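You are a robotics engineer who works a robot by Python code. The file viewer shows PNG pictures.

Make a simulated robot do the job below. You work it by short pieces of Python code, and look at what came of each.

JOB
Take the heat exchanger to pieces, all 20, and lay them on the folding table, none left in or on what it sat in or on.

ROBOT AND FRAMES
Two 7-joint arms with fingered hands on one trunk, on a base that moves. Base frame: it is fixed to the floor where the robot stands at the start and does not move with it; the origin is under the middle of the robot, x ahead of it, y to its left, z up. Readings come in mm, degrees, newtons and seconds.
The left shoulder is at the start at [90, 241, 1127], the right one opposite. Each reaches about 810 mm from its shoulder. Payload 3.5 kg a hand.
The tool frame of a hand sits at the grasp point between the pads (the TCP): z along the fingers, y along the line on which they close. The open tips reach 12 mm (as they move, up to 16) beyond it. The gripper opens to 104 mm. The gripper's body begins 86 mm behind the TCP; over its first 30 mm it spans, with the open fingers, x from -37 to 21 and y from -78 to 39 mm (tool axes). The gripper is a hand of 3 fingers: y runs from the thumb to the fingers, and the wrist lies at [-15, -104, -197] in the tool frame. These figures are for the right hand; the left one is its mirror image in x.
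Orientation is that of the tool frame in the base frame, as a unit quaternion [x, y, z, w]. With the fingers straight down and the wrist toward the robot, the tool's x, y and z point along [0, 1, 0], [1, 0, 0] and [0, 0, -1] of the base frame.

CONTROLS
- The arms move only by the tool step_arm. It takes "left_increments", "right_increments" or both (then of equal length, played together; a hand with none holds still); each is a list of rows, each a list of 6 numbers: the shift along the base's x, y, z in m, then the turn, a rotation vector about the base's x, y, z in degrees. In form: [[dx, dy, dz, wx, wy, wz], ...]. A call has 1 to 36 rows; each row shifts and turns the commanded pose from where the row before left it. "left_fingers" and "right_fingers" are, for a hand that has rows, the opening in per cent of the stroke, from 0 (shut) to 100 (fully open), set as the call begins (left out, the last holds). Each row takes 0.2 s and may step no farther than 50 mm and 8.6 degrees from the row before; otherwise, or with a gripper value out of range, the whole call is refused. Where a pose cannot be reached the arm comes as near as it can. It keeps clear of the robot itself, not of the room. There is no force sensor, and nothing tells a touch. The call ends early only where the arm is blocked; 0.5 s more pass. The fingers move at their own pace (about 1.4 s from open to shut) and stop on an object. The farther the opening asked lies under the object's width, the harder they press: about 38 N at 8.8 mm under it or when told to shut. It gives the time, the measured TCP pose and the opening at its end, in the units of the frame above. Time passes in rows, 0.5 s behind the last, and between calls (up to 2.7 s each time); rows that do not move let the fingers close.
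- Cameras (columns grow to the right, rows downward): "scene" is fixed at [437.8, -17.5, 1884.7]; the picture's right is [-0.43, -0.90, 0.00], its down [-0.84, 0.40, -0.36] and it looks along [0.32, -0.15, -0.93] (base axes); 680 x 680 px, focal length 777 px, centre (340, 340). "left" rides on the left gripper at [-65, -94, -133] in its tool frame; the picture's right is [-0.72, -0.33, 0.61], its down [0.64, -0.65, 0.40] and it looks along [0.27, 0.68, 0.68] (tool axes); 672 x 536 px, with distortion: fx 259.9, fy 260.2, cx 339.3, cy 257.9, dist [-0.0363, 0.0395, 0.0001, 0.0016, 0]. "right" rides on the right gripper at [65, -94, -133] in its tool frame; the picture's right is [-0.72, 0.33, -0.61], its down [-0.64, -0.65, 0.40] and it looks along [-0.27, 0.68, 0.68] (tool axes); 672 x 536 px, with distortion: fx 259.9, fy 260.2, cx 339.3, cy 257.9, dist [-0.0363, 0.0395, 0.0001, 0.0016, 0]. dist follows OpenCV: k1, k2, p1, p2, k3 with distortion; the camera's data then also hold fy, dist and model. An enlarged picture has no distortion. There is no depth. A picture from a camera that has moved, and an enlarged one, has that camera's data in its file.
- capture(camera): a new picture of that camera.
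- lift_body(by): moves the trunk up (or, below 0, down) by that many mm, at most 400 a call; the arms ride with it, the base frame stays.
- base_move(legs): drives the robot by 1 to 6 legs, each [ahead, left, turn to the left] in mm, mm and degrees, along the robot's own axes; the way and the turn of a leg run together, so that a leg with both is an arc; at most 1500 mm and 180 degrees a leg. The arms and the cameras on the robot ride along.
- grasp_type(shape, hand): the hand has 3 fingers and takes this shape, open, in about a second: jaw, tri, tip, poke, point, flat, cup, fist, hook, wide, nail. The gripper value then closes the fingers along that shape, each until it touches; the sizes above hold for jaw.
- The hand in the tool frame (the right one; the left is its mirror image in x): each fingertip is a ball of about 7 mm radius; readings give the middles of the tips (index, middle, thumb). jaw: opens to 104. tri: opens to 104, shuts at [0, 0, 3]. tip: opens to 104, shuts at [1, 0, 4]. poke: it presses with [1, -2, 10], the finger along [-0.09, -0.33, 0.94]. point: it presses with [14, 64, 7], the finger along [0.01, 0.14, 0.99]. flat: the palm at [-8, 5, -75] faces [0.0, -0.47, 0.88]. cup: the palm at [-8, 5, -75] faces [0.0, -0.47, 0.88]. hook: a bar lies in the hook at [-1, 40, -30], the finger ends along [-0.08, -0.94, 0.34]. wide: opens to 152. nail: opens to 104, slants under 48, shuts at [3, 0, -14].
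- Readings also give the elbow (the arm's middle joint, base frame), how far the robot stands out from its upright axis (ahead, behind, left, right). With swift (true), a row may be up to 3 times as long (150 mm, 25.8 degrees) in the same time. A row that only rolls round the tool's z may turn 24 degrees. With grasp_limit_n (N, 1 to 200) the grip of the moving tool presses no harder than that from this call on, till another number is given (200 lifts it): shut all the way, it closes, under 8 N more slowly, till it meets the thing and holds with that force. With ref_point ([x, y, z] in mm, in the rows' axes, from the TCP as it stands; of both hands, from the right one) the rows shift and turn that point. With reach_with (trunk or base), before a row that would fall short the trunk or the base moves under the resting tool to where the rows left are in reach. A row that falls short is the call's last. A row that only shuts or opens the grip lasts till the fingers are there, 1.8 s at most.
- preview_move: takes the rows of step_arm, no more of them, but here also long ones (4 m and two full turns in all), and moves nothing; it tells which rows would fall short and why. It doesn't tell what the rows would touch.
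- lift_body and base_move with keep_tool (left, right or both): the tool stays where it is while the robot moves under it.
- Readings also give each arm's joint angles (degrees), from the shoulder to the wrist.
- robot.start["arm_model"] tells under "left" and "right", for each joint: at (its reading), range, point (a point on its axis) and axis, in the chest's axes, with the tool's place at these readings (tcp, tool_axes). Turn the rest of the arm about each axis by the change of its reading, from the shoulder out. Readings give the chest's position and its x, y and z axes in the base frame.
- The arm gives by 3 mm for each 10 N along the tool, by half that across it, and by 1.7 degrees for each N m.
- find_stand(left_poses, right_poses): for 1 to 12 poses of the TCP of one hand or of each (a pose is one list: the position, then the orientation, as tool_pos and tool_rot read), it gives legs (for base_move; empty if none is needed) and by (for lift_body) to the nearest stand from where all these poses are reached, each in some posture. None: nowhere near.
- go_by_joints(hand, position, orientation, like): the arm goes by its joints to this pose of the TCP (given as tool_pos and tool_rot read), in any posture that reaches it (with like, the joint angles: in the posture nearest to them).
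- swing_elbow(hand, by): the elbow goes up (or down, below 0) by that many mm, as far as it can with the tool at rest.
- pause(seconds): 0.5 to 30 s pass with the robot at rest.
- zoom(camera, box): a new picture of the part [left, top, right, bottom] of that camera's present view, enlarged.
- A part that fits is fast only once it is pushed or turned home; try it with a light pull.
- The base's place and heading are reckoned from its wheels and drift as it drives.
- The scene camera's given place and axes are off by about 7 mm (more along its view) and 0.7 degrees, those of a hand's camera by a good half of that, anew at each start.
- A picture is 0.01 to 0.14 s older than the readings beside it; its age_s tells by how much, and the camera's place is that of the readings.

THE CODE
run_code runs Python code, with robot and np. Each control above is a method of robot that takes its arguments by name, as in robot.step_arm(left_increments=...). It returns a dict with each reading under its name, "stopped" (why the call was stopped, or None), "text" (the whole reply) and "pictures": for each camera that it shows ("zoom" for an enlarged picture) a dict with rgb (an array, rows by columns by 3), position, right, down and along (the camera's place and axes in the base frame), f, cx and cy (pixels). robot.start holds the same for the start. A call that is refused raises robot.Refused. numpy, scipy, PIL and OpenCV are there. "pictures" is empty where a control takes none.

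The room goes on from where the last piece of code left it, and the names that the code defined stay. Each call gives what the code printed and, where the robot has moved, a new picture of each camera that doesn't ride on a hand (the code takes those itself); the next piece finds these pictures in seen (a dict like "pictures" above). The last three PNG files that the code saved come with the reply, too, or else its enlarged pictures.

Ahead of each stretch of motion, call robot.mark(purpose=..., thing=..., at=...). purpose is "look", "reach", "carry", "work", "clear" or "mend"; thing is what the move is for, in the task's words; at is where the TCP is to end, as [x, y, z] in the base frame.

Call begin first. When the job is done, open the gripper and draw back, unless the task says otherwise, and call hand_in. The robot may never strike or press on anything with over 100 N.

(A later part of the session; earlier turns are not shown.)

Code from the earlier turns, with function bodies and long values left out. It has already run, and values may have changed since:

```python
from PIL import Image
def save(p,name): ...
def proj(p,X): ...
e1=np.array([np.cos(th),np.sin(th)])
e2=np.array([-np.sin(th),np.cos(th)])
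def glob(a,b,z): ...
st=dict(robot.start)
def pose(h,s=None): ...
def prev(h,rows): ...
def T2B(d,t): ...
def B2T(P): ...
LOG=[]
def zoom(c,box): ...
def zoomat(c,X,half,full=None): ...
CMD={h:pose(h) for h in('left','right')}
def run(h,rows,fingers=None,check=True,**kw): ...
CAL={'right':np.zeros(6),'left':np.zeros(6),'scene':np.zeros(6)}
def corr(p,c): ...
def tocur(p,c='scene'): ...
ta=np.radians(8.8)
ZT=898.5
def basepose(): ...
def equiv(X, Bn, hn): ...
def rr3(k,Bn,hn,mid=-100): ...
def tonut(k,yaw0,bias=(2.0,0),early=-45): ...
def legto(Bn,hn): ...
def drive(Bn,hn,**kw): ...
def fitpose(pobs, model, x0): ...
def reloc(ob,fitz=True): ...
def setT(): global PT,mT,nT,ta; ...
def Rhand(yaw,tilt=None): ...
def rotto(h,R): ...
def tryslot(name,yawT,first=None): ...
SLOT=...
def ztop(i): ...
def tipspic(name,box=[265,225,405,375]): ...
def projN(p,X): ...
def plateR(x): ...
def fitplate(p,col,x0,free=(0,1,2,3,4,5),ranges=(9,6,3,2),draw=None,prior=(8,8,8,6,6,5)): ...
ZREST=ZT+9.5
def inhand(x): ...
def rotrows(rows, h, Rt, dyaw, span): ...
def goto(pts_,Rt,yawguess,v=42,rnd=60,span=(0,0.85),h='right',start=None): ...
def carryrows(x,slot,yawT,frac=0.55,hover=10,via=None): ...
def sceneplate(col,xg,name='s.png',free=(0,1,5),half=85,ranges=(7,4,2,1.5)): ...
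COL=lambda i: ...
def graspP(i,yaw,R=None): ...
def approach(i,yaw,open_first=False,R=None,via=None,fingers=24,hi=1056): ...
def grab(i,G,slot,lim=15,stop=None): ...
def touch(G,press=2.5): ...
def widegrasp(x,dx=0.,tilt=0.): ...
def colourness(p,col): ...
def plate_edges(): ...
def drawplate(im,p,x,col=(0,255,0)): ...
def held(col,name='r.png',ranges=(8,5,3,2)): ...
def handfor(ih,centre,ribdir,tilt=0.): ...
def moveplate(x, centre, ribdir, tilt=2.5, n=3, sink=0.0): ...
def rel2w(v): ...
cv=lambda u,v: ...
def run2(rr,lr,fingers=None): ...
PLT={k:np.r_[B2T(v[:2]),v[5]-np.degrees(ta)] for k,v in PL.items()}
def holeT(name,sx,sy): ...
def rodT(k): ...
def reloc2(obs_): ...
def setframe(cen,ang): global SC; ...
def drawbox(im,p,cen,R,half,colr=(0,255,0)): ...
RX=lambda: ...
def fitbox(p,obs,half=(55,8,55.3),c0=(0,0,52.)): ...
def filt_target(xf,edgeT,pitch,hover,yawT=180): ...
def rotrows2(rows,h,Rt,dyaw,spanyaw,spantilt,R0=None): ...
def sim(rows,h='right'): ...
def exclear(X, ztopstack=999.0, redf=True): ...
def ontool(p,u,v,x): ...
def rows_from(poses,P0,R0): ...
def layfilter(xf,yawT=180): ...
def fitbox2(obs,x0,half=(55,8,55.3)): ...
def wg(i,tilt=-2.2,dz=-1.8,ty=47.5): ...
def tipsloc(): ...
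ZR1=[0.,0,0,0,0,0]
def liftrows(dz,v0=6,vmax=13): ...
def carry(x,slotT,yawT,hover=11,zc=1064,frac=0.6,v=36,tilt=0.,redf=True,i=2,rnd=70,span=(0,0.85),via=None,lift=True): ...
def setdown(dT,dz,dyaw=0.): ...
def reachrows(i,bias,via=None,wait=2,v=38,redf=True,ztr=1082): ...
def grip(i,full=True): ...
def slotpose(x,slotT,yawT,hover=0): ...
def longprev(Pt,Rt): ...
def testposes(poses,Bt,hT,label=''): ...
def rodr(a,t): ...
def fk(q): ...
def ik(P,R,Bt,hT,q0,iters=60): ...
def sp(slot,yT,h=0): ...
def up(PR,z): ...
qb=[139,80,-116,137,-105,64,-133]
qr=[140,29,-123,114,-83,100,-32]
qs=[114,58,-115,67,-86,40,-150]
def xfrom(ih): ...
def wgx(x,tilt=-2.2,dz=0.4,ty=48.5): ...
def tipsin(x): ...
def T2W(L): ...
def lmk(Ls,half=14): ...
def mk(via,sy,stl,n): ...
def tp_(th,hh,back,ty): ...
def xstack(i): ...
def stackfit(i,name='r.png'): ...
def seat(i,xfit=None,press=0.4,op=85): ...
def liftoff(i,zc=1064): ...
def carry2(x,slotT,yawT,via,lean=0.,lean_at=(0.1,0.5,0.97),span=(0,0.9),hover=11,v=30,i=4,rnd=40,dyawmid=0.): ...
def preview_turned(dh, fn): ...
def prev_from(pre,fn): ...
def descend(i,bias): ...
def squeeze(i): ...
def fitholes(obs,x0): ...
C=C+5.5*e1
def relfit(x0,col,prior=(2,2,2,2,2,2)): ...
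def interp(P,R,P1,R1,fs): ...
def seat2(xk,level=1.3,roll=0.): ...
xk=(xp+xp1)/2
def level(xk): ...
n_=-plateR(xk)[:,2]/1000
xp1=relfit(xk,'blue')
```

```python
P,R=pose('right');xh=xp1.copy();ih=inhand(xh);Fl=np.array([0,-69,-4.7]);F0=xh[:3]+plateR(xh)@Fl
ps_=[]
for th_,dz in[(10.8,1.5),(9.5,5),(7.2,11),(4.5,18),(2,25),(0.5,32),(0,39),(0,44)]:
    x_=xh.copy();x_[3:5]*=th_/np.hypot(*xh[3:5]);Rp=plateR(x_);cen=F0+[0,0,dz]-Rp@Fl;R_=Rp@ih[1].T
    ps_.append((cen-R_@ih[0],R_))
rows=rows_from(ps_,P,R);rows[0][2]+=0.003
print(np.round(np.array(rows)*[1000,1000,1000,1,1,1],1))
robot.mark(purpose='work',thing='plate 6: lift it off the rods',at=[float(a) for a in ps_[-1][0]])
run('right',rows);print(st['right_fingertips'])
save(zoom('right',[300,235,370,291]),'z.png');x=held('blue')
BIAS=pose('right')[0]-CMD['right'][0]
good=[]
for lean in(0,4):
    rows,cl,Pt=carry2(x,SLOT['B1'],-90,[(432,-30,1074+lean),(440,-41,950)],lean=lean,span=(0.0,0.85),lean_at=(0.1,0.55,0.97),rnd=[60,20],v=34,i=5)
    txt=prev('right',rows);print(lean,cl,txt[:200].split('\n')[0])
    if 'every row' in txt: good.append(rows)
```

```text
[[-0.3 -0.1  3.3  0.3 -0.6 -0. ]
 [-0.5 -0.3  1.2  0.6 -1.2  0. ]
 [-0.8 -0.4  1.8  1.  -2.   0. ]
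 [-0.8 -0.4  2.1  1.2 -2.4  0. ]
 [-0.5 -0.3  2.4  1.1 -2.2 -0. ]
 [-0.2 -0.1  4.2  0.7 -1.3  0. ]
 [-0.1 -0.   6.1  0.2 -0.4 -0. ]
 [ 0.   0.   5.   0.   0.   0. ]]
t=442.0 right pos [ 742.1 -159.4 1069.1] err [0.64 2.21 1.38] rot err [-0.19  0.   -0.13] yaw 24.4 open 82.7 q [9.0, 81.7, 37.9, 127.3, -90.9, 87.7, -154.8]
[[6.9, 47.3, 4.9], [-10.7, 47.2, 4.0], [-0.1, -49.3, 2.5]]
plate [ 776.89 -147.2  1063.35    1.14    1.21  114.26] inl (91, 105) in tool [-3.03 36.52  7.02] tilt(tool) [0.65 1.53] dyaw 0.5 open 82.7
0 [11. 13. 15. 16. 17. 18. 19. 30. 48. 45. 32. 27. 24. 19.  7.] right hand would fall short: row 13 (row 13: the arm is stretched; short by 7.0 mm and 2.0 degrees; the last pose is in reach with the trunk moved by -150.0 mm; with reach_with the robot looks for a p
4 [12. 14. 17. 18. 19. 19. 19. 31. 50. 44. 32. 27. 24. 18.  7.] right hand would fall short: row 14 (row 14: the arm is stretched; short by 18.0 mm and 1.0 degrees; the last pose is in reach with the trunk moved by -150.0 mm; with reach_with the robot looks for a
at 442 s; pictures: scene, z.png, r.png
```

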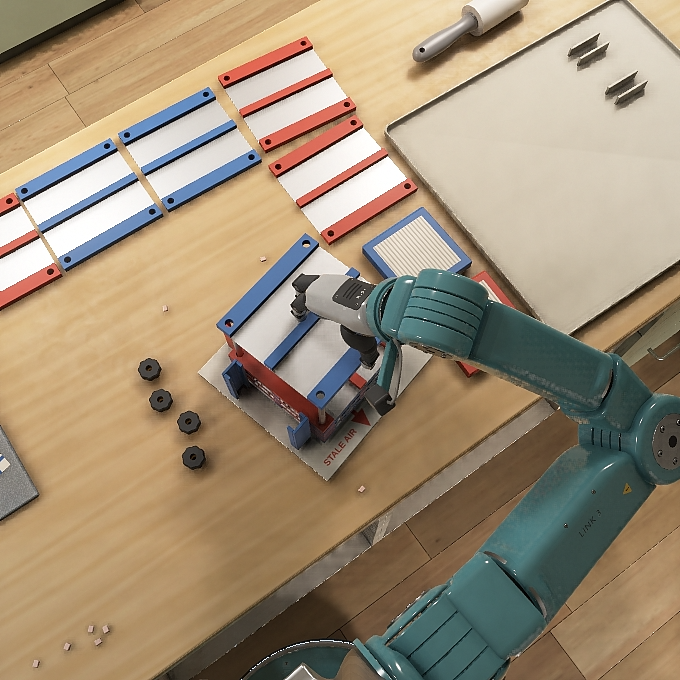

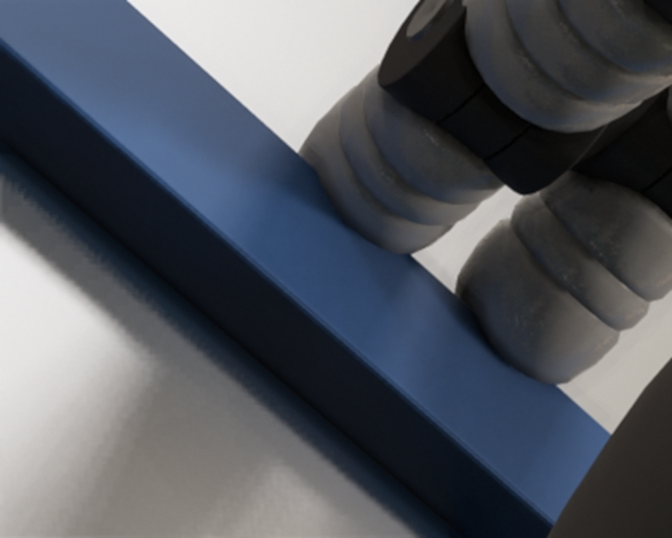

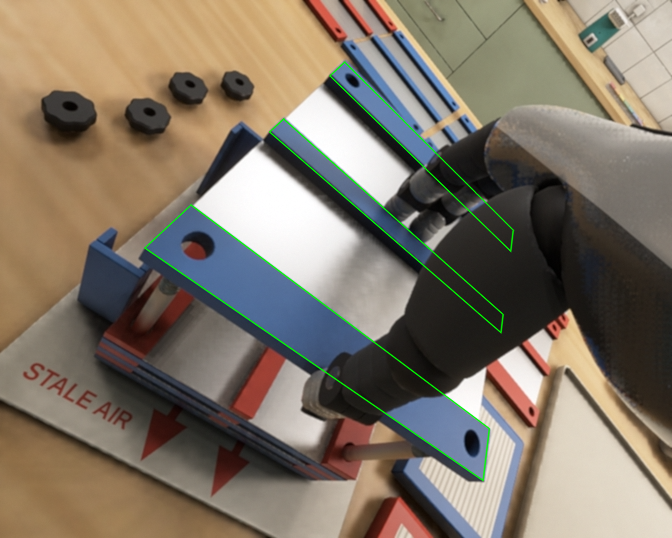

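```python
SLOT['B1']=(443,-41)
print(B2T(glob(114,-114,0)),B2T(glob(114,114,0)))
for dh in(3,5,7):
    txt,cl=preview_turned(dh,lambda xx:carry2(xx,SLOT['B1'],-90,[(425,-10,1074),(444,-39,950)],span=(0.0,0.8),rnd=[70,20],v=34,i=5))
    print(dh,cl,txt[:200].split('\n')[0])
# margins of the later picks from those stands
P3={'redlo':(wg(10)[:2],qr),'redhi':(up(wg(4),1070),qr),'bluelo':(wg(11)[:2],qb),'bluehi':(up(wg(5),1070),qb),'C1':(sp((442,122),0),qs),'D2':(sp((441,289),0),qs),'D1':(sp((273,289),0),qs),'R1-90':(sp((89,178),-90),qr),'R2-90':(sp((89,355),-90),qr),'R3+90':(sp((89,525),90),qs),'R3':(sp((89,525),0),qs)}
Bt=B2T(basepose()[0]);hT=basepose()[1]-np.degrees(ta);print(Bt,hT)
for dh in(0,4,7):
    print(dh,' '.join('%s:%s'%(k,(lambda r_:'X%d'%r_[1] if r_[1]>2 else '%d(j%d)'%(r_[2],r_[3]))(ik(*PR,Bt,hT+dh,q0,iters=50))) for k,(PR,q0) in P3.items()))
```

```text
[356.02 -96.69] [293.1  122.45]
plate then at [230.97   8.02]
3 [11. 13. 14. 15. 16. 17. 20. 29. 42. 54. 45. 33. 26. 25. 28. 18. 10.] every row is in reach
plate then at [241.21  25.62]
5 [14. 13. 14. 15. 16. 18. 24. 34. 46. 54. 43. 32. 26. 25. 28. 18. 10.] every row is in reach
plate then at [250.82  43.57]
7 [14. 16. 16. 16. 18. 22. 30. 40. 50. 52. 42. 32. 27. 26. 28. 17. 10.] every row is in reach
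[-268.22  310.04] 5.500138182529026
0 redlo:14(j6) redhi:8(j6) bluelo:9(j4) bluehi:16(j4) C1:41(j3) D2:39(j2) D1:24(j4) R1-90:23(j4) R2-90:0(j2) R3+90:15(j7) R3:X59
4 redlo:11(j6) redhi:4(j6) bluelo:7(j4) bluehi:14(j4) C1:41(j3) D2:40(j3) D1:20(j4) R1-90:19(j4) R2-90:4(j2) R3+90:22(j7) R3:X22
7 redlo:9(j6) redhi:1(j6) bluelo:6(j4) bluehi:13(j4) C1:41(j3) D2:39(j3) D1:17(j4) R1-90:16(j4) R2-90:8(j2) R3+90:26(j7) R3:0(j2)
at 442 s; pictures: scene
```

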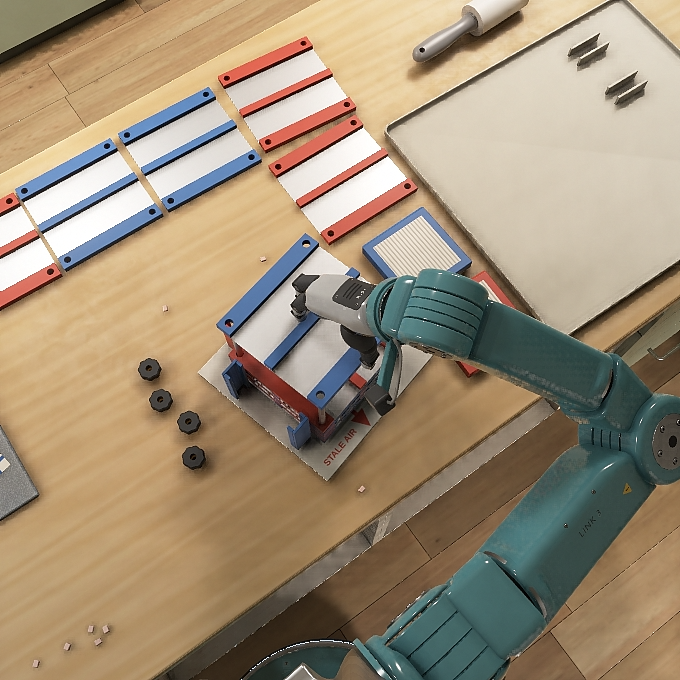

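```python
ih=inhand(x)
robot.mark(purpose='carry',thing='plate 6 to the table',at=[float(a) for a in sp(SLOT['B1'],-90)[0]])
xs0=sceneplate('blue',x,name=None,half=100);off0=B2T(xs0[:2])-B2T(x[:2])
B0,h0=basepose();drive(B0,h0+4)
BIAS=pose('right')[0]-CMD['right'][0]
x=xfrom(ih);xs=sceneplate('blue',x,name=None,ranges=(12,7,4,2),half=100);off=B2T(xs[:2])-B2T(x[:2])-off0;print(off0,off,st['right_opening'])
assert 80<st['right_opening']<86 and np.linalg.norm(off)<10
rows,cl,Pt=carry2(x,(443-off[0],-41-off[1]*1.3),-90,[(425,-10,1074),(444,-39,950)],span=(0.0,0.8),rnd=[70,20],v=34,i=5,hover=15);print(cl)
run('right',rows)
x=held('blue');xs=sceneplate('blue',x)
```

```text
scene: T [214.68 -17.74] z 1063.3 rot 15.8 (73, 132)
t 443.3 base [253.1, 105.9, 18.1] T [-266.72  309.21] R err [-2.08 -0.59 -0.22] L err [-2.42  0.1   1.2 ]
scene: T [237.34  15.66] z 1061.9 rot 18.3 (94, 140)
[ 0.2  -0.04] [1.35 0.58] 80.9
[10. 11. 13. 14. 15. 17. 21. 30. 42. 54. 45. 33. 26. 25. 27. 21. 12.]
t=448.1 right pos [1003.6 -101.4  925.8] err [-1.53 -1.05 -2.68] rot err [ 0.   -0.14 -0.44] yaw -81.6 open 0.2 q [99.3, 21.4, -88.8, 28.3, -129.5, 100.4, -75.8]
plate [1003.11 -127.76  924.89  -14.68   16.32   28.48] inl (34, 51) in tool [-3.95 26.    2.17] tilt(tool) [-12.41 -18.09] dyaw 20.9 open 0.2
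scene: T [447.78 -29.13] z 924.9 rot 25.8 (54, 71)
at 448 s; pictures: scene, r.png, s.png
```

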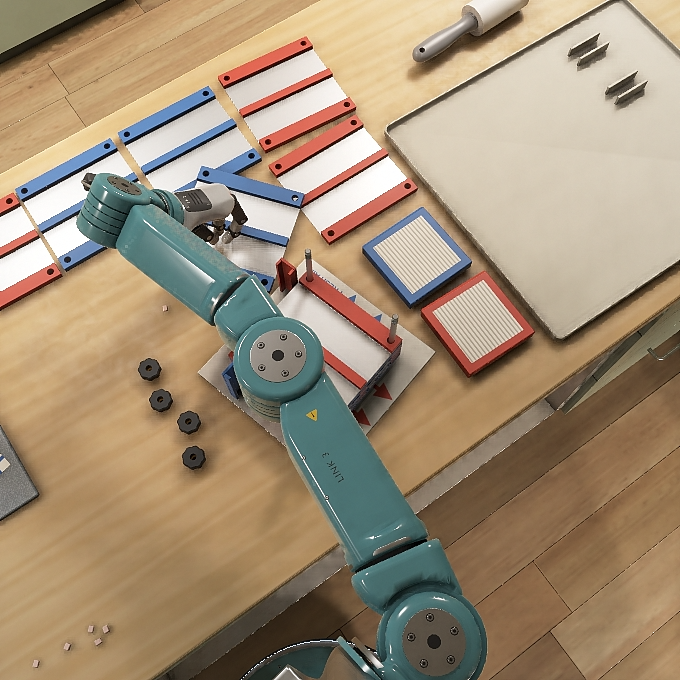

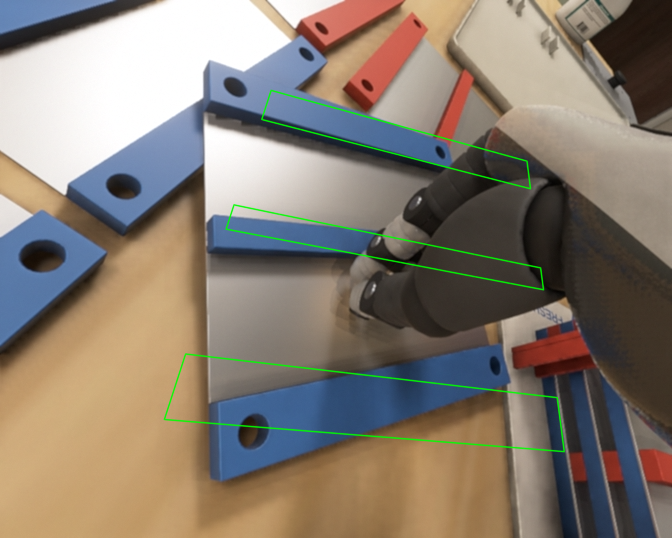

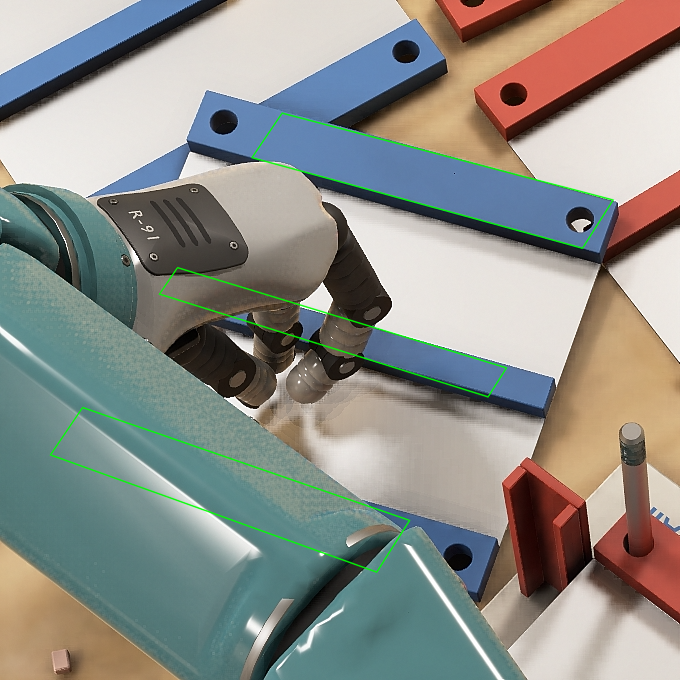

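```python
ph=corr(zoom('right',[130,115,470,470]),CAL['right']);zs=tocur(zoomat('scene',np.r_[T2B(450,-45),920],100));save(zs,'s.png')
obs=[(ph,(69,-69,0),(235,87),1),(ph,(69,69,0),(253,431),1),(ph,(-69,69,0),(495,365),1),(ph,(-69,-69,0),(440,152),1),(ph,(79.7,79.7,0),(219,480),1),(ph,(79.7,-79.7,0),(209,61),1)]
xq=fitholes(obs,np.r_[T2B(450,-45),915,0,0,np.degrees(ta)+45])
im=np.asarray(ph['rgb']).astype(np.uint8).copy()
r_=fitplate(ph,'blue',xq,ranges=(3,2,1.5),draw=im,prior=(2,2,2,2,2,2));print(r_);Image.fromarray(im).save('r.png')
for x_ in(xq,r_[0]):
    print(B2T(x_[:2]),x_[5]-np.degrees(ta),[(B2T(x_[:3]+plateR(x_)@np.array([a,b,-9.5])).round(),round((x_[:3]+plateR(x_)@np.array([a,b,-9.5]))[2]-ZT,1)) for a in(-79.7,79.7) for b in(-79.7,79.7)])
for nm,col in[('A2','red'),('A3','red'),('B2','blue'),('C2','blue')]:
    d_,t_,a_=PLT[nm];print(nm,PLT[nm]);sceneplate(col,np.r_[T2B(d_,t_),ZREST,0,0,np.degrees(ta)+a_],name=None)
zs2=tocur(zoomat('scene',glob(0,-69,1041),70))
for a in(-69,69): print(proj(zs2,glob(a,-69,1041)))
save(zs2,'z.png')
```

```text
[1011.65 -129.82  915.99   -2.23   -2.52   46.8 ] [-0.31  0.8  -0.31 -0.28 -0.05  0.34  0.36  0.16  0.48  0.01 -0.18 -0.78]
(array([1011.31, -130.12,  915.75,   -2.03,   -2.69,   46.59]), 100, 141)
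[449.26 -34.79] 38.40407603101528 [(array([ 437., -147.]), np.float64(12.6)), (array([338., -22.]), np.float64(3.2)), (array([561., -48.]), np.float64(12.8)), (array([463.,  77.]), np.float64(3.5))]
[448.88 -35.04] 38.1858828053206 [(array([ 436., -147.]), np.float64(11.9)), (array([337., -22.]), np.float64(2.6)), (array([561., -49.]), np.float64(12.9)), (array([463.,  76.]), np.float64(3.6))]
A2 [ 433.5 -210.8   90.3]
scene: T [ 433.56 -211.03] z 908.0 rot 0.2 (137, 153)
A3 [ 611.   -227.24   85.36]
scene: T [ 610.35 -226.99] z 908.0 rot -4.6 (161, 180)
B2 [609.74 -51.19  88.66]
scene: T [610.84 -51.7 ] z 908.0 rot -1.2 (114, 156)
C2 [610.4 119.5  89.9]
scene: T [610.64 119.54] z 908.0 rot -0.1 (99, 130)
[548.32 574.66]
[119.48 257.48]
at 448 s; pictures: s.png, r.png, z.png
```

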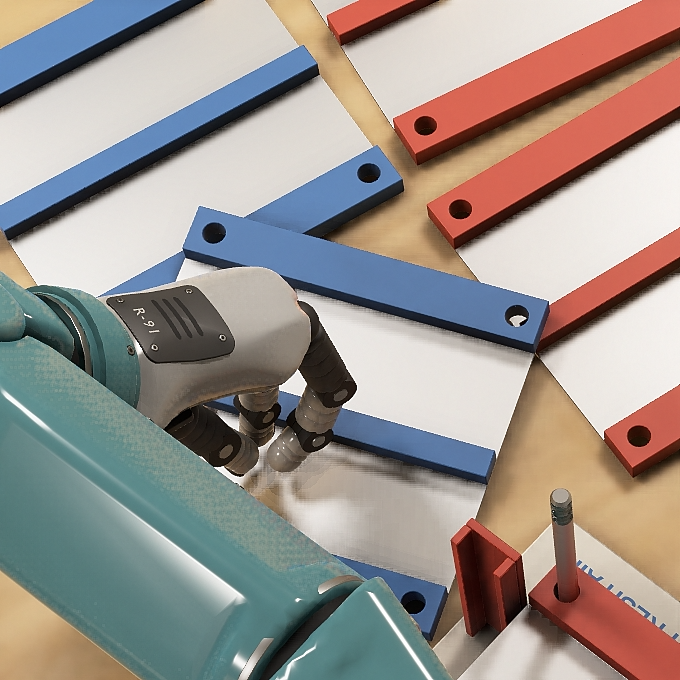

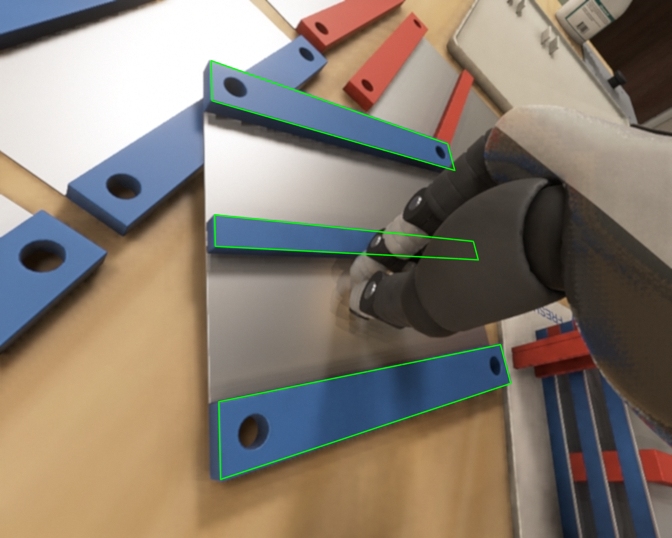

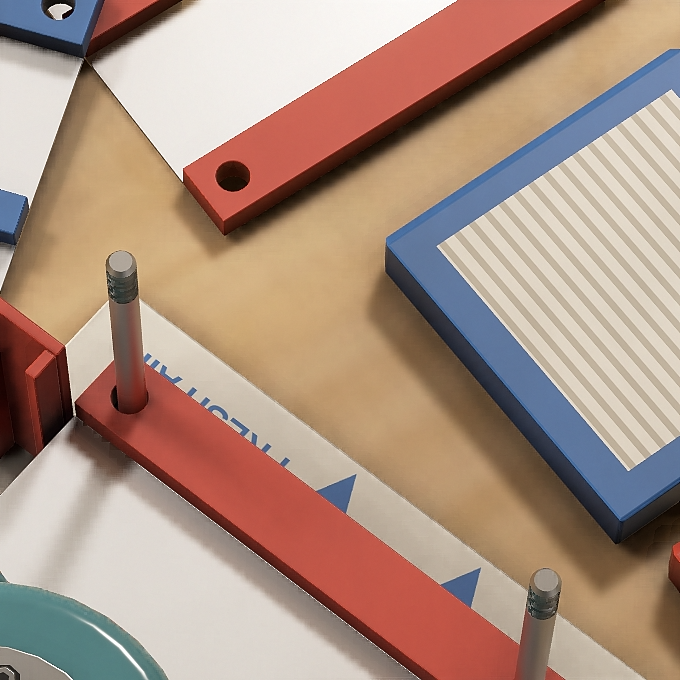

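```python
PLT['B2']=np.array([610.5,-51.5,88.8]);PLT['A3']=np.array([610.5,-227.1,85.4])
Ls=[holeT('B2',1,1),holeT('B2',-1,1),holeT('C2',-1,1),holeT('A2',1,-1),holeT('A3',1,1)]
zs_=lmk(Ls,half=14)
```

```text
[542.96  18.93 908.  ] [333.69 268.09]
[ 540.07 -119.04  908.  ] [341.44 274.4 ]
[541.28  50.62 908.  ] [331.75 267.95]
[ 502.14 -141.44  908.  ] [341.28 273.24]
[ 547.26 -152.79  908.  ] [336.33 269.31]
at 448 s; pictures: z.png
```

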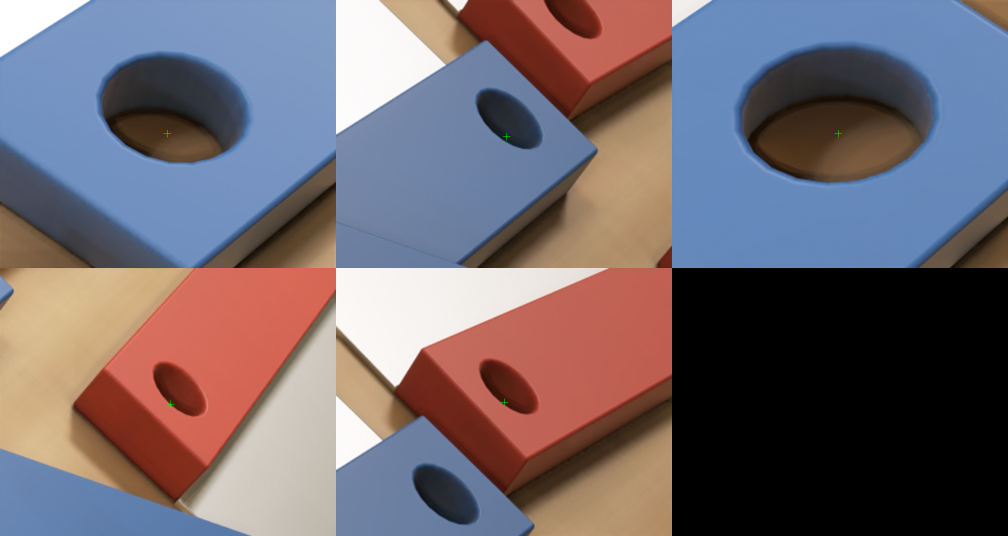

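```python
CSH=np.array([5.5,0.])
_setframe=setframe
def setframe2(cen,ang):
    global C
    _setframe(cen,ang);C=C+CSH[0]*e1+CSH[1]*e2
cen,ang=reloc2([(zs_[0],(348,214),Ls[0],1.),(zs_[1],(346,236),Ls[1],1.),(zs_[2],(330,226),Ls[2],1.),(zs_[3],(360,242),Ls[3],1.),(zs_[4],(345,236),Ls[4],1.)])
setframe2(cen,ang)
xp=(xq+r_[0])/2;xp[2]-=1.2
G,Rg,yw=wgx(xp,tilt=-1.5,dz=3.5,ty=48.5);P,R=pose('right');print(G-P)
bias=P-CMD['right'][0]+[0,0,1.0]
rows=[[0,0,0.008,0,0,0]]+goto([G-bias+[0,0,22],G-bias+[0,0,3]],Rg,yw,v=9,rnd=10,start=CMD['right'][0]+[0,0,8],span=(0,0.7))
print(np.round(np.array(rows)*[1000,1000,1000,1,1,1],1))
for P_,R_ in sim(rows): print([(plateR(xp).T@(P_+bias+R_@np.array(t_)-xp[:3])).round(1) for t_ in[(6,55,4),(0,-55,3)]])
```

```text
frame [ 773.64 -151.58] 24.47569354706853 dz 1.7884467711990526 was [ 772.51 -150.28] 24.419861817470974 res [-0.2   0.17  0.25  0.37  0.37 -0.49 -0.83  0.13 -0.11  0.16  1.19]
[-16.46  -2.36  -7.07]
[[ 0.   0.   8.   0.   0.   0. ]
 [-2.9 -0.4  1.  -0.4 -0.2  7.9]
 [-4.8 -0.7  1.7 -0.4 -0.3  7.9]
 [-5.  -0.7  0.5 -0.3 -0.3  7.9]
 [-3.3 -0.5 -3.7 -0.3 -0.3  7.9]
 [-0.4 -0.1 -5.1 -0.2 -0.3  7.1]
 [ 0.   0.  -5.2  0.   0.   0. ]
 [ 0.   0.  -2.3  0.   0.   0. ]]
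[array([-14.3, -22.5,  17.5]), array([49.7, 67.2, 18.3])]
[array([ -9.9, -24.4,  18.8]), array([41.2, 73.2, 19.3])]
[array([ -6.6, -24.2,  21. ]), array([30.6, 79.5, 21. ])]
[array([ -3.1, -22.8,  21.9]), array([19.5, 85. , 21.4])]
[array([  1.9, -21.2,  18.8]), array([ 9.6, 88.7, 17.6])]
[array([  8.4, -20.3,  14.1]), array([ 2.4, 89.7, 12.2])]
[array([  8.4, -20. ,   8.9]), array([ 2.4, 90. ,  7. ])]
[array([  8.4, -19.9,   6.6]), array([ 2.4, 90.1,  4.7])]
at 448 s; pictures: none, as the robot has not moved
```

```python
rows=[[0,0,0.009,0,0,0]]+goto([G-bias+[0,0,22],G-bias+[0,0,2]],Rg,yw,v=7,rnd=8,start=CMD['right'][0]+[0,0,9],span=(0,0.65))
robot.mark(purpose='mend',thing='plate 6: grip it where it fell',at=[float(a) for a in G])
run('right',rows,fingers=92);print(len(rows),tipsin(xp),level(xp))
xp1=relfit(xp,'blue');print(tipsin(xp1),level(xp1));save(zoom('right',[300,235,370,291]),'z.png')
```

```text
t=450.3 right pos [ 986.2 -102.6  924.2] err [-2.48  0.11  1.79] rot err [-0.06 -0.1  -0.85] yaw -42.9 open 95.5 q [99.1, 48.2, -91.1, 78.8, -132.7, 89.7, -85.9]
9 [array([  7.9, -17.4,   8.8]), array([ -8.7, -18.4,   9.5]), array([ 3.8, 93.4,  6.8])] 9.229789755720946
fit [ 0.81 -1.45 -0.62 -0.23 -0.15 -0.08] (94, 109)
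[array([  8.4, -15.9,   9.4]), array([ -8.2, -16.9,  10.2]), array([ 4.1, 94.9,  7.9])] 9.856418359701443
at 450 s; pictures: scene, r.png, z.png
```

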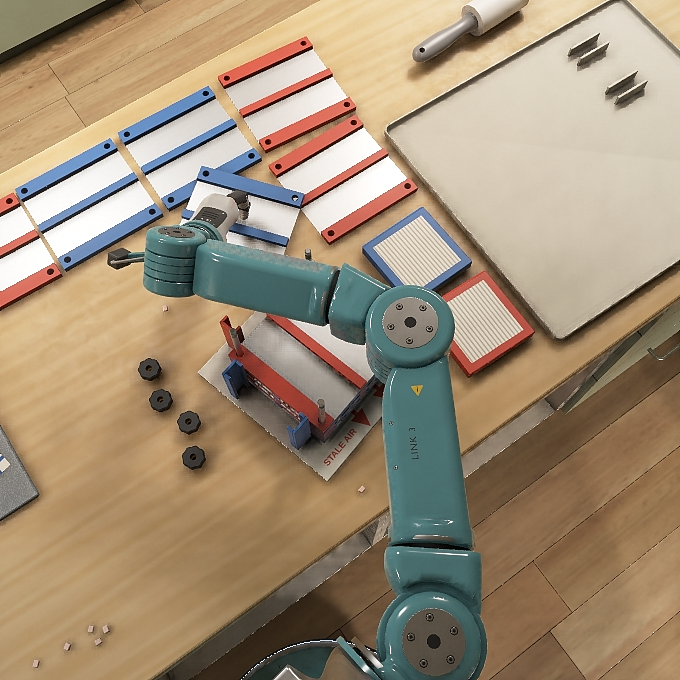

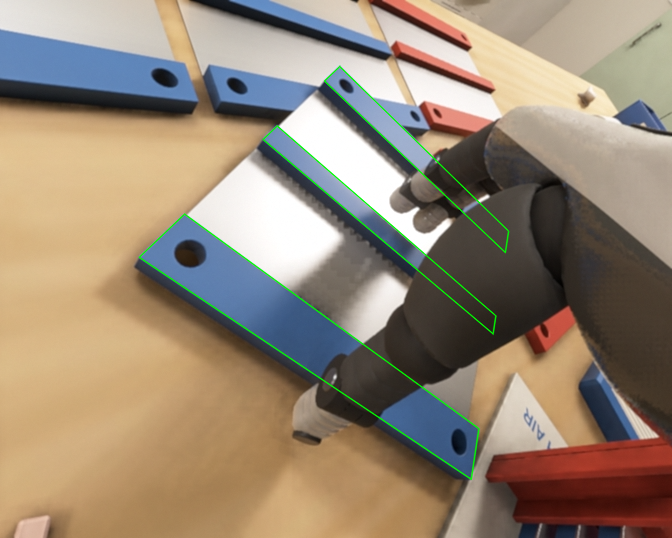

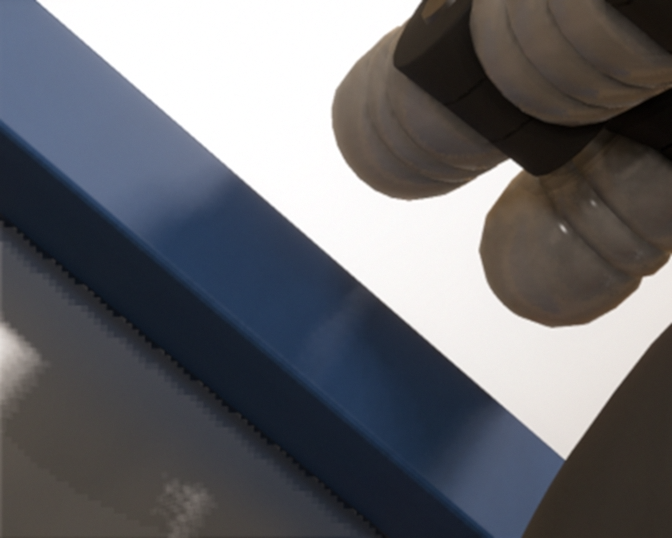

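```python
def grip2(xk,lv0=3.0,F=20):
    lv=seat2(xk,lv0)
    assert 1.4<lv<5.2,'level'
    run('right',[ZR1]*2,fingers=0,grasp_limit_n=4);print('closed',tipsin(xk),st['right_fingertips'])
    assert st['right_opening']<87,'closing'
    n_=-plateR(xk)[:,2]/1000;d=level(xk)+2.0
    run('right',[[*map(float,n_*d*f_),0,0,0] for f_ in(0.4,0.35,0.25)]);print('pushed',tipsin(xk),'%.1f'%level(xk))
    run('right',[ZR1]*2,grasp_limit_n=F);print('squeezed',tipsin(xk),'%.1f'%level(xk),st['right_fingertips'])
    save(zoom('right',[300,235,370,291]),'z.png')
xk=(xp+xp1)/2
grip2(xk)
```

```text
seat 0.2876145588106196 -1.7750000000000057 -6.541199048071736
t=451.1 right pos [ 988.3 -106.1  915.3] err [-1.87 -2.33 -0.67] rot err [-0.22 -0.03 -0.35] yaw -42.9 open 95.5 q [98.4, 48.4, -91.3, 78.5, -133.0, 88.5, -86.1]
[array([  7.5, -20. ,   0. ]), array([ -9.1, -21.1,   0.8]), array([ 2.3, 90.8, -1.8])] level [0.5 0.5]
Traceback (most recent call last):
  File "code203", line 11, in <module>
    grip2(xk)
    ~~~~~^^^^
  File "code203", line 3, in grip2
    assert 1.4<lv<5.2,'level'
           ^^^^^^^^^^
AssertionError: level
at 451 s; pictures: scene
```

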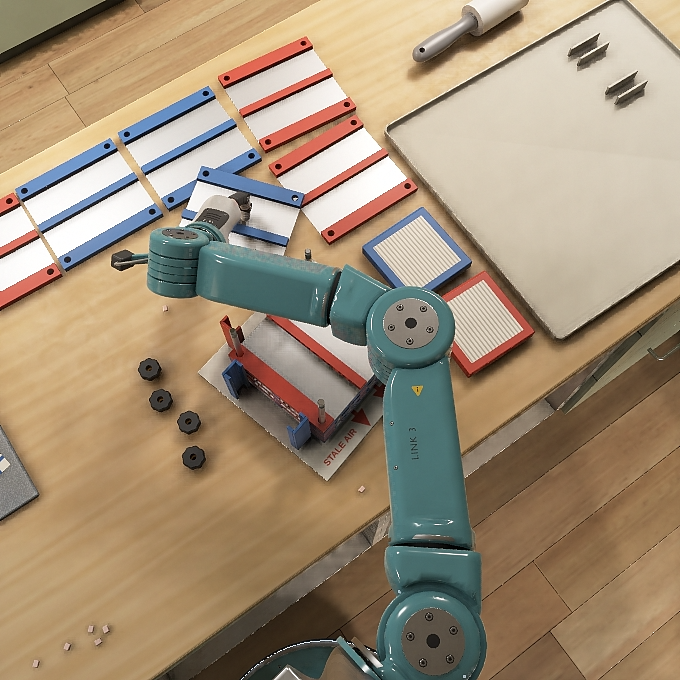

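```python
n_=plateR(xk)[:,2]/1000
run('right',[[*map(float,n_*3.5),0,0,0]]);print(level(xk))
def grip3(xk,F=20):
    run('right',[ZR1]*2,fingers=0,grasp_limit_n=4);print('closed',tipsin(xk),'%.1f'%level(xk),st['right_fingertips'])
    save(zoom('right',[300,235,370,291]),'z0.png')
    assert st['right_opening']<87.5,'closing'
    n_=-plateR(xk)[:,2]/1000;d=level(xk)+2.0
    run('right',[[*map(float,n_*d*f_),0,0,0] for f_ in(0.4,0.35,0.25)]);print('pushed',tipsin(xk),'%.1f'%level(xk))
    run('right',[ZR1]*2,grasp_limit_n=F);print('squeezed',tipsin(xk),'%.1f'%level(xk),st['right_fingertips'])
    save(zoom('right',[300,235,370,291]),'z.png')
grip3(xk)
xp1=relfit(xk,'blue')
```

```text
t=451.7 right pos [ 987.5 -105.   919.4] err [-2.51 -1.36 -0.06] rot err [-0.22 -0.03 -0.35] yaw -42.9 open 95.5 q [98.8, 48.2, -91.2, 78.5, -132.8, 88.9, -86.4]
4.659439512446241
t=453.7 right pos [ 986.9 -105.3  920.8] err [-3.11 -1.66  1.34] rot err [-0.33 -0.07 -0.35] yaw -42.9 open 80.6 q [98.8, 48.4, -91.2, 78.7, -133.0, 88.9, -86.3]
closed [array([  6.6, -11.5,   6.3]), array([ -9.7, -12.4,   5.9]), array([ 2.2, 82.8,  4.1])] 6.2 [[5.5, 46.5, 3.6], [-10.8, 47.5, 4.1], [0.6, -47.8, 3.1]]
t=454.5 right pos [ 989.  -105.1  916.2] err [-1.39 -1.14  4.9 ] rot err [-0.25 -0.54 -0.33] yaw -42.9 open 80.5 q [98.2, 48.2, -91.3, 78.2, -133.4, 88.2, -86.0]
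pushed [array([  8.9, -13.7,   1.3]), array([ -8.1, -13.5,   1.4]), array([ 3.3, 82.5, -0.9])] 1.8
t=455.4 right pos [ 989.2 -104.8  916.2] err [-1.19 -0.84  4.9 ] rot err [-0.25 -0.54 -0.33] yaw -42.9 open 80.1 q [98.2, 48.2, -91.3, 78.1, -133.4, 88.2, -86.0]
squeezed [array([  9.3, -12.4,   1.5]), array([ -7.8, -13.5,   1.4]), array([ 2.6, 82.9, -0.4])] 1.8 [[6.3, 46.4, 4.0], [-10.8, 47.5, 4.1], [-0.9, -48.9, 2.7]]
fit [ 1.61 -1.8   1.16 -1.52 -0.61  0.02] (95, 108)
at 455 s; pictures: scene, z0.png, z.png, r.png
```

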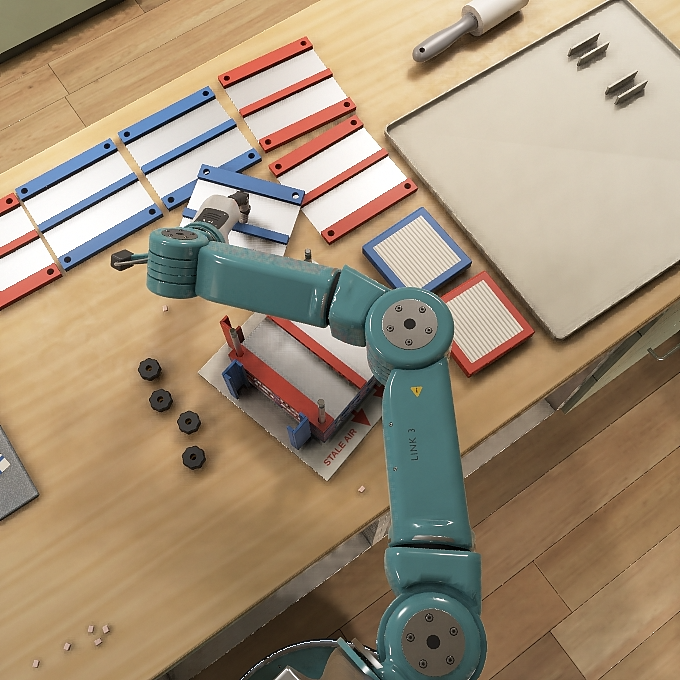

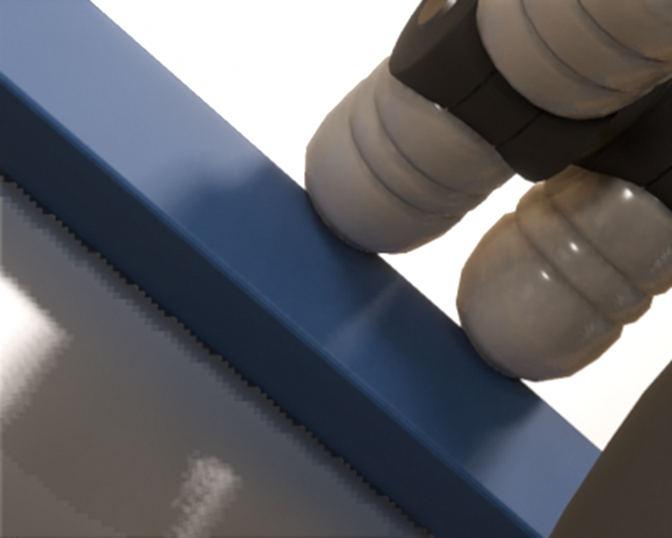

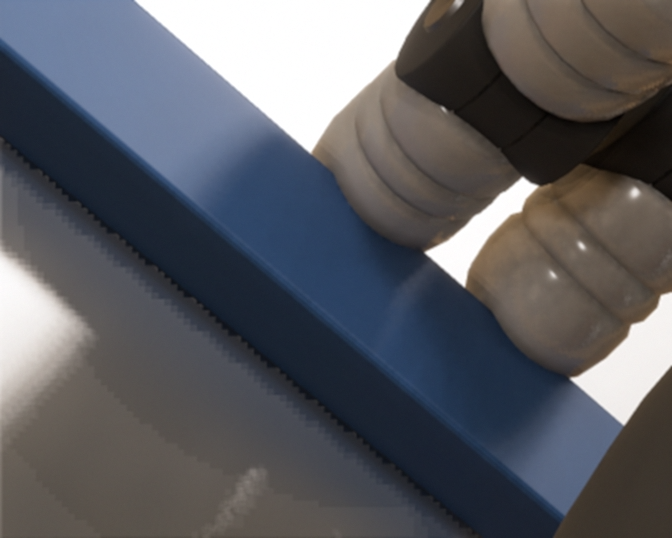

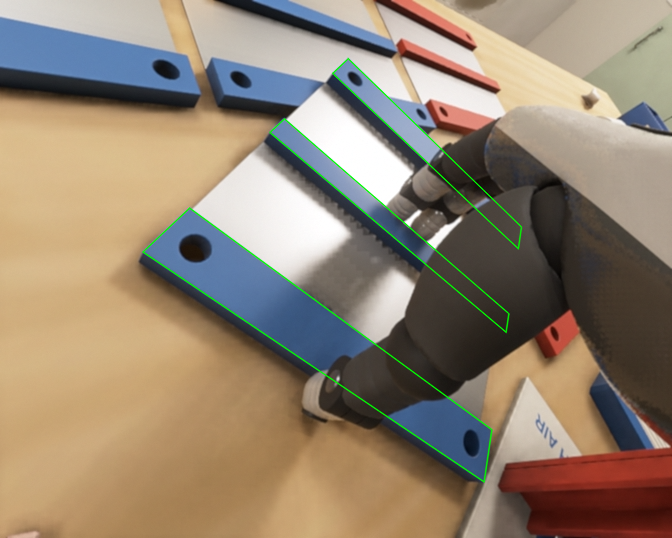

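```python
x=xp1.copy();ih=inhand(x);P,R=pose('right')
tgt=np.r_[T2B(443.5,-41),ZREST+1.5+14];Pt,Rt=handfor(ih,tgt,np.degrees(ta),0)
ps_=[]
for f_,g_,hz in[(0,0.5,0.35),(0.1,1,0.85),(0.3,1,1),(0.5,1,1),(0.7,1,1),(0.87,1,1),(1,1,1)]:
    x_=x.copy();x_[3:5]*=1-g_;x_[5]+=(np.degrees(ta)-x[5])*f_;cen=x[:3]+(tgt-x[:3])*np.array([f_**2,f_**2,hz]);R_=plateR(x_)@ih[1].T
    ps_.append((cen-R_@ih[0],R_))
rows=rows_from(ps_,P,R);rows[0][2]+=0.005;print(np.round(np.array(rows)*[1000,1000,1000,1,1,1],1))
robot.mark(purpose='carry',thing='plate 6 to its place on the table',at=[float(a) for a in Pt])
run('right',rows)
save(zoom('right',[300,235,370,291]),'z.png');x=held('blue');xs=sceneplate('blue',x)
```

```text
[[ 0.  -0.   9.4  1.9  1.6  0. ]
 [ 1.9  1.4  5.6  1.9  1.6 -3.8]
 [ 3.6  2.3  1.2  0.   0.  -7.6]
 [ 3.5  1.3  0.  -0.  -0.  -7.6]
 [ 3.3  0.2  0.  -0.   0.  -7.6]
 [ 2.6 -0.6  0.   0.   0.  -6.5]
 [ 1.8 -1.   0.   0.  -0.  -5. ]]
t=457.4 right pos [1003.7 -101.9  927. ] err [-3.51 -1.46 -0.48] rot err [ 0.09 -0.32 -0.42] yaw -81.1 open 21.4 q [99.7, 24.7, -88.5, 33.5, -127.1, 100.1, -73.9]
plate [1014.48 -122.96  914.29   -0.4    -3.12   28.39] inl (61, 81) in tool [ 7.5  22.4  12.79] tilt(tool) [-0.83  3.03] dyaw 20.4 open 21.4
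scene: T [445.08 -28.85] z 914.3 rot 19.9 (66, 75)
at 458 s; pictures: scene, z.png, r.png, s.png
```

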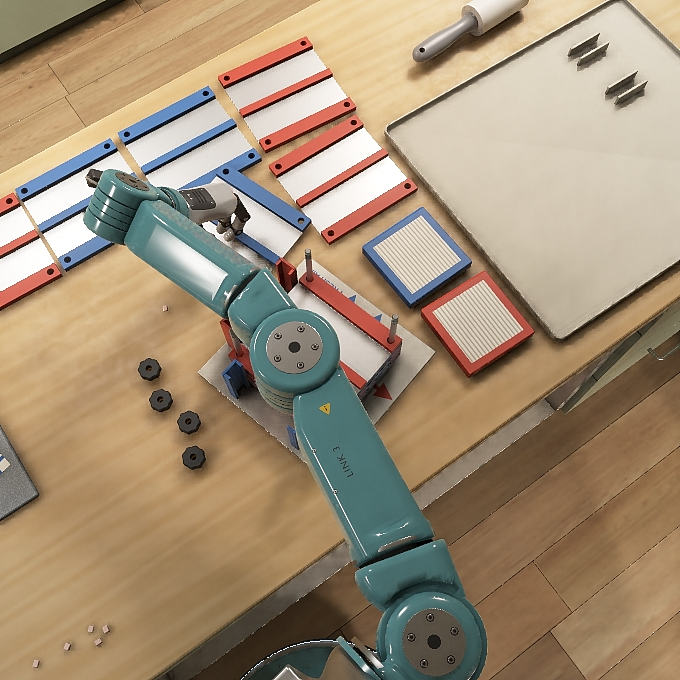

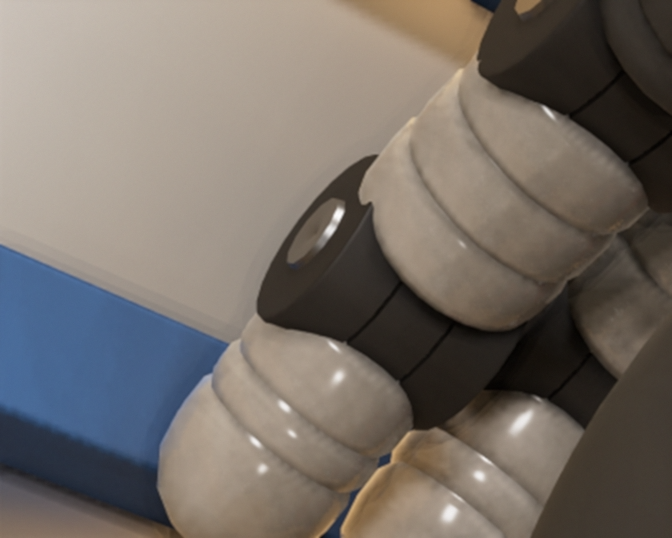

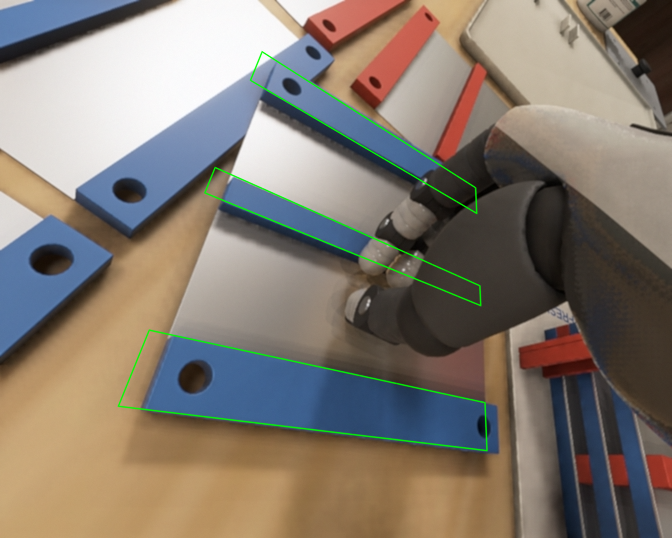

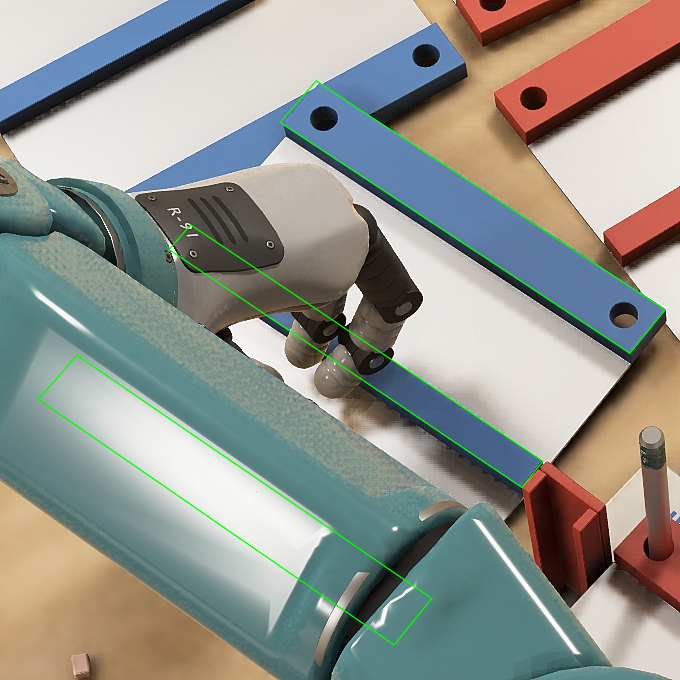

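```python
ph=corr(zoom('right',[130,115,470,470]),CAL['right'])
obs=[(ph,(69,-69,0),(291,86),1),(ph,(69,69,0),(195,377),1),(ph,(-69,69,0),(484,426),1),(ph,(79.7,79.7,0),(145,409),1),(ph,(79.7,-79.7,0),(276,62),1),(ph,(-79.7,79.7,0),(498,453),1)]
xq=fitholes(obs,np.r_[T2B(445,-29),913,0,0,np.degrees(ta)+20])
im=np.asarray(ph['rgb']).astype(np.uint8).copy()
r_=fitplate(ph,'blue',xq,ranges=(3,2,1.5),draw=im,prior=(2,2,2,2,2,2));print(r_);Image.fromarray(im).save('r.png')
for x_ in(xq,r_[0]):
    print(B2T(x_[:2]),x_[5]-np.degrees(ta),[(B2T(x_[:3]+plateR(x_)@np.array([a,b,-9.5])).round(),round((x_[:3]+plateR(x_)@np.array([a,b,-9.5]))[2]-ZT,1)) for a in(-79.7,79.7) for b in(-79.7,79.7)])
for L in LOG:
    if L.get('clock',0)>336 and 'right_fingertips' in L and 78<L['right_opening']<92: print(L['clock'],L['right_opening'],L['right_fingertips'])
```

```text
[1007.54 -126.16  914.6    -1.78   -2.18   28.09] [-0.12  0.96  0.17 -0.11 -0.62 -0.01 -0.23  0.1   0.26 -0.79  0.62 -0.16]
(array([1007.34, -126.53,  914.69,   -1.16,   -2.57,   28.2 ]), 100, 125)
[444.8  -29.35] 19.637180508818183 [(array([ 397., -132.]), np.float64(8.7)), (array([343.,  18.]), np.float64(1.5)), (array([547., -78.]), np.float64(11.7)), (array([493.,  72.]), np.float64(4.5))]
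[444.55 -29.69] 19.744815057352955 [(array([ 397., -132.]), np.float64(7.4)), (array([343.,  18.]), np.float64(1.2)), (array([547., -78.]), np.float64(12.2)), (array([493.,  72.]), np.float64(6.0))]
337.8 86.4 [[6.4, 45.7, 3.4], [-11.5, 51.5, 3.9], [0.0, -54.2, 2.9]]
339.1 82.5 [[6.6, 44.6, 3.9], [-10.8, 46.2, 3.0], [-0.4, -51.7, 3.1]]
340.4 81.0 [[6.6, 44.6, 3.9], [-12.1, 45.4, 4.1], [-0.4, -51.7, 3.1]]
344.9 81.8 [[6.6, 44.6, 3.9], [-10.5, 45.7, 4.0], [0.7, -50.3, 3.0]]
345.9 81.7 [[6.6, 44.6, 3.9], [-11.3, 45.7, 3.6], [-0.3, -50.0, 3.2]]
352.8 89.4 [[5.8, 53.3, 4.5], [-10.3, 45.3, 4.0], [-0.1, -54.6, 2.3]]
353.6 89.1 [[5.7, 47.4, 6.1], [-10.3, 45.3, 4.0], [0.1, -50.7, 3.4]]
354.9 89.1 [[5.7, 47.4, 6.1], [-10.3, 45.3, 4.0], [0.1, -50.7, 3.4]]
356.6 88.6 [[4.6, 45.4, 6.7], [-12.6, 44.1, 3.7], [2.5, -52.0, 4.1]]
358.3 89.0 [[6.8, 45.7, 5.3], [-10.8, 44.9, 4.3], [-0.2, -51.2, 3.2]]
370.0 90.2 [[5.4, 49.9, 5.1], [-11.1, 45.7, 4.1], [0.3, -51.9, 4.3]]
370.9 90.9 [[7.0, 47.0, 6.1], [-11.0, 46.7, 4.4], [1.0, -48.2, 4.0]]
373.0 90.9 [[7.0, 47.0, 6.1], [-11.0, 46.7, 4.4], [1.0, -48.2, 4.0]]
373.9 91.0 [[7.0, 47.0, 6.1], [-11.0, 46.7, 4.4], [0.2, -48.7, 3.7]]
399.2 88.6 [[5.7, 51.1, 4.4], [-10.4, 50.9, 4.3], [0.2, -52.1, 2.8]]
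400.3 83.7 [[6.2, 46.9, 4.5], [-10.8, 47.3, 4.1], [-0.5, -48.0, 4.0]]
402.9 84.3 [[6.2, 47.8, 4.5], [-10.8, 47.3, 4.1], [-0.5, -48.0, 4.0]]
404.7 84.3 [[4.7, 46.7, 3.1], [-10.8, 47.3, 4.1], [-0.5, -48.0, 4.0]]
407.5 81.9 [[6.4, 46.8, 3.4], [-10.7, 46.8, 3.8], [0.8, -47.5, 3.2]]
408.4 82.4 [[6.4, 46.8, 3.4], [-10.7, 46.8, 3.8], [0.2, -48.1, 3.4]]
409.1 82.1 [[6.4, 46.8, 3.4], [-10.7, 46.8, 3.8], [1.3, -48.1, 3.2]]
422.4 90.3 [[5.4, 48.5, 5.8], [-11.2, 48.0, 3.9], [-0.1, -48.9, 3.9]]
423.2 88.8 [[6.1, 47.2, 5.7], [-11.2, 47.0, 4.2], [-0.1, -48.9, 3.9]]
433.3 88.8 [[6.2, 40.7, 7.0], [-11.6, 47.0, 5.8], [0.8, -34.4, 6.2]]
438.0 82.8 [[6.3, 46.1, 5.1], [-10.8, 47.0, 4.3], [-0.5, -48.6, 3.0]]
439.3 81.9 [[6.5, 48.3, 4.7], [-11.5, 47.4, 4.4], [0.1, -50.0, 3.0]]
440.1 82.2 [[5.2, 46.3, 5.3], [-10.7, 47.2, 4.0], [-0.1, -49.3, 2.5]]
442.0 82.7 [[6.9, 47.3, 4.9], [-10.7, 47.2, 4.0], [-0.1, -49.3, 2.5]]
443.3 80.9 [[6.4, 45.8, 4.2], [-10.7, 47.2, 4.0], [0.8, -48.8, 2.7]]
453.7 80.6 [[5.5, 46.5, 3.6], [-10.8, 47.5, 4.1], [0.6, -47.8, 3.1]]
454.5 80.5 [[6.2, 47.6, 4.2], [-10.8, 47.5, 4.1], [0.1, -48.6, 3.2]]
455.4 80.1 [[6.3, 46.4, 4.0], [-10.8, 47.5, 4.1], [-0.9, -48.9, 2.7]]
at 458 s; pictures: r.png
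```

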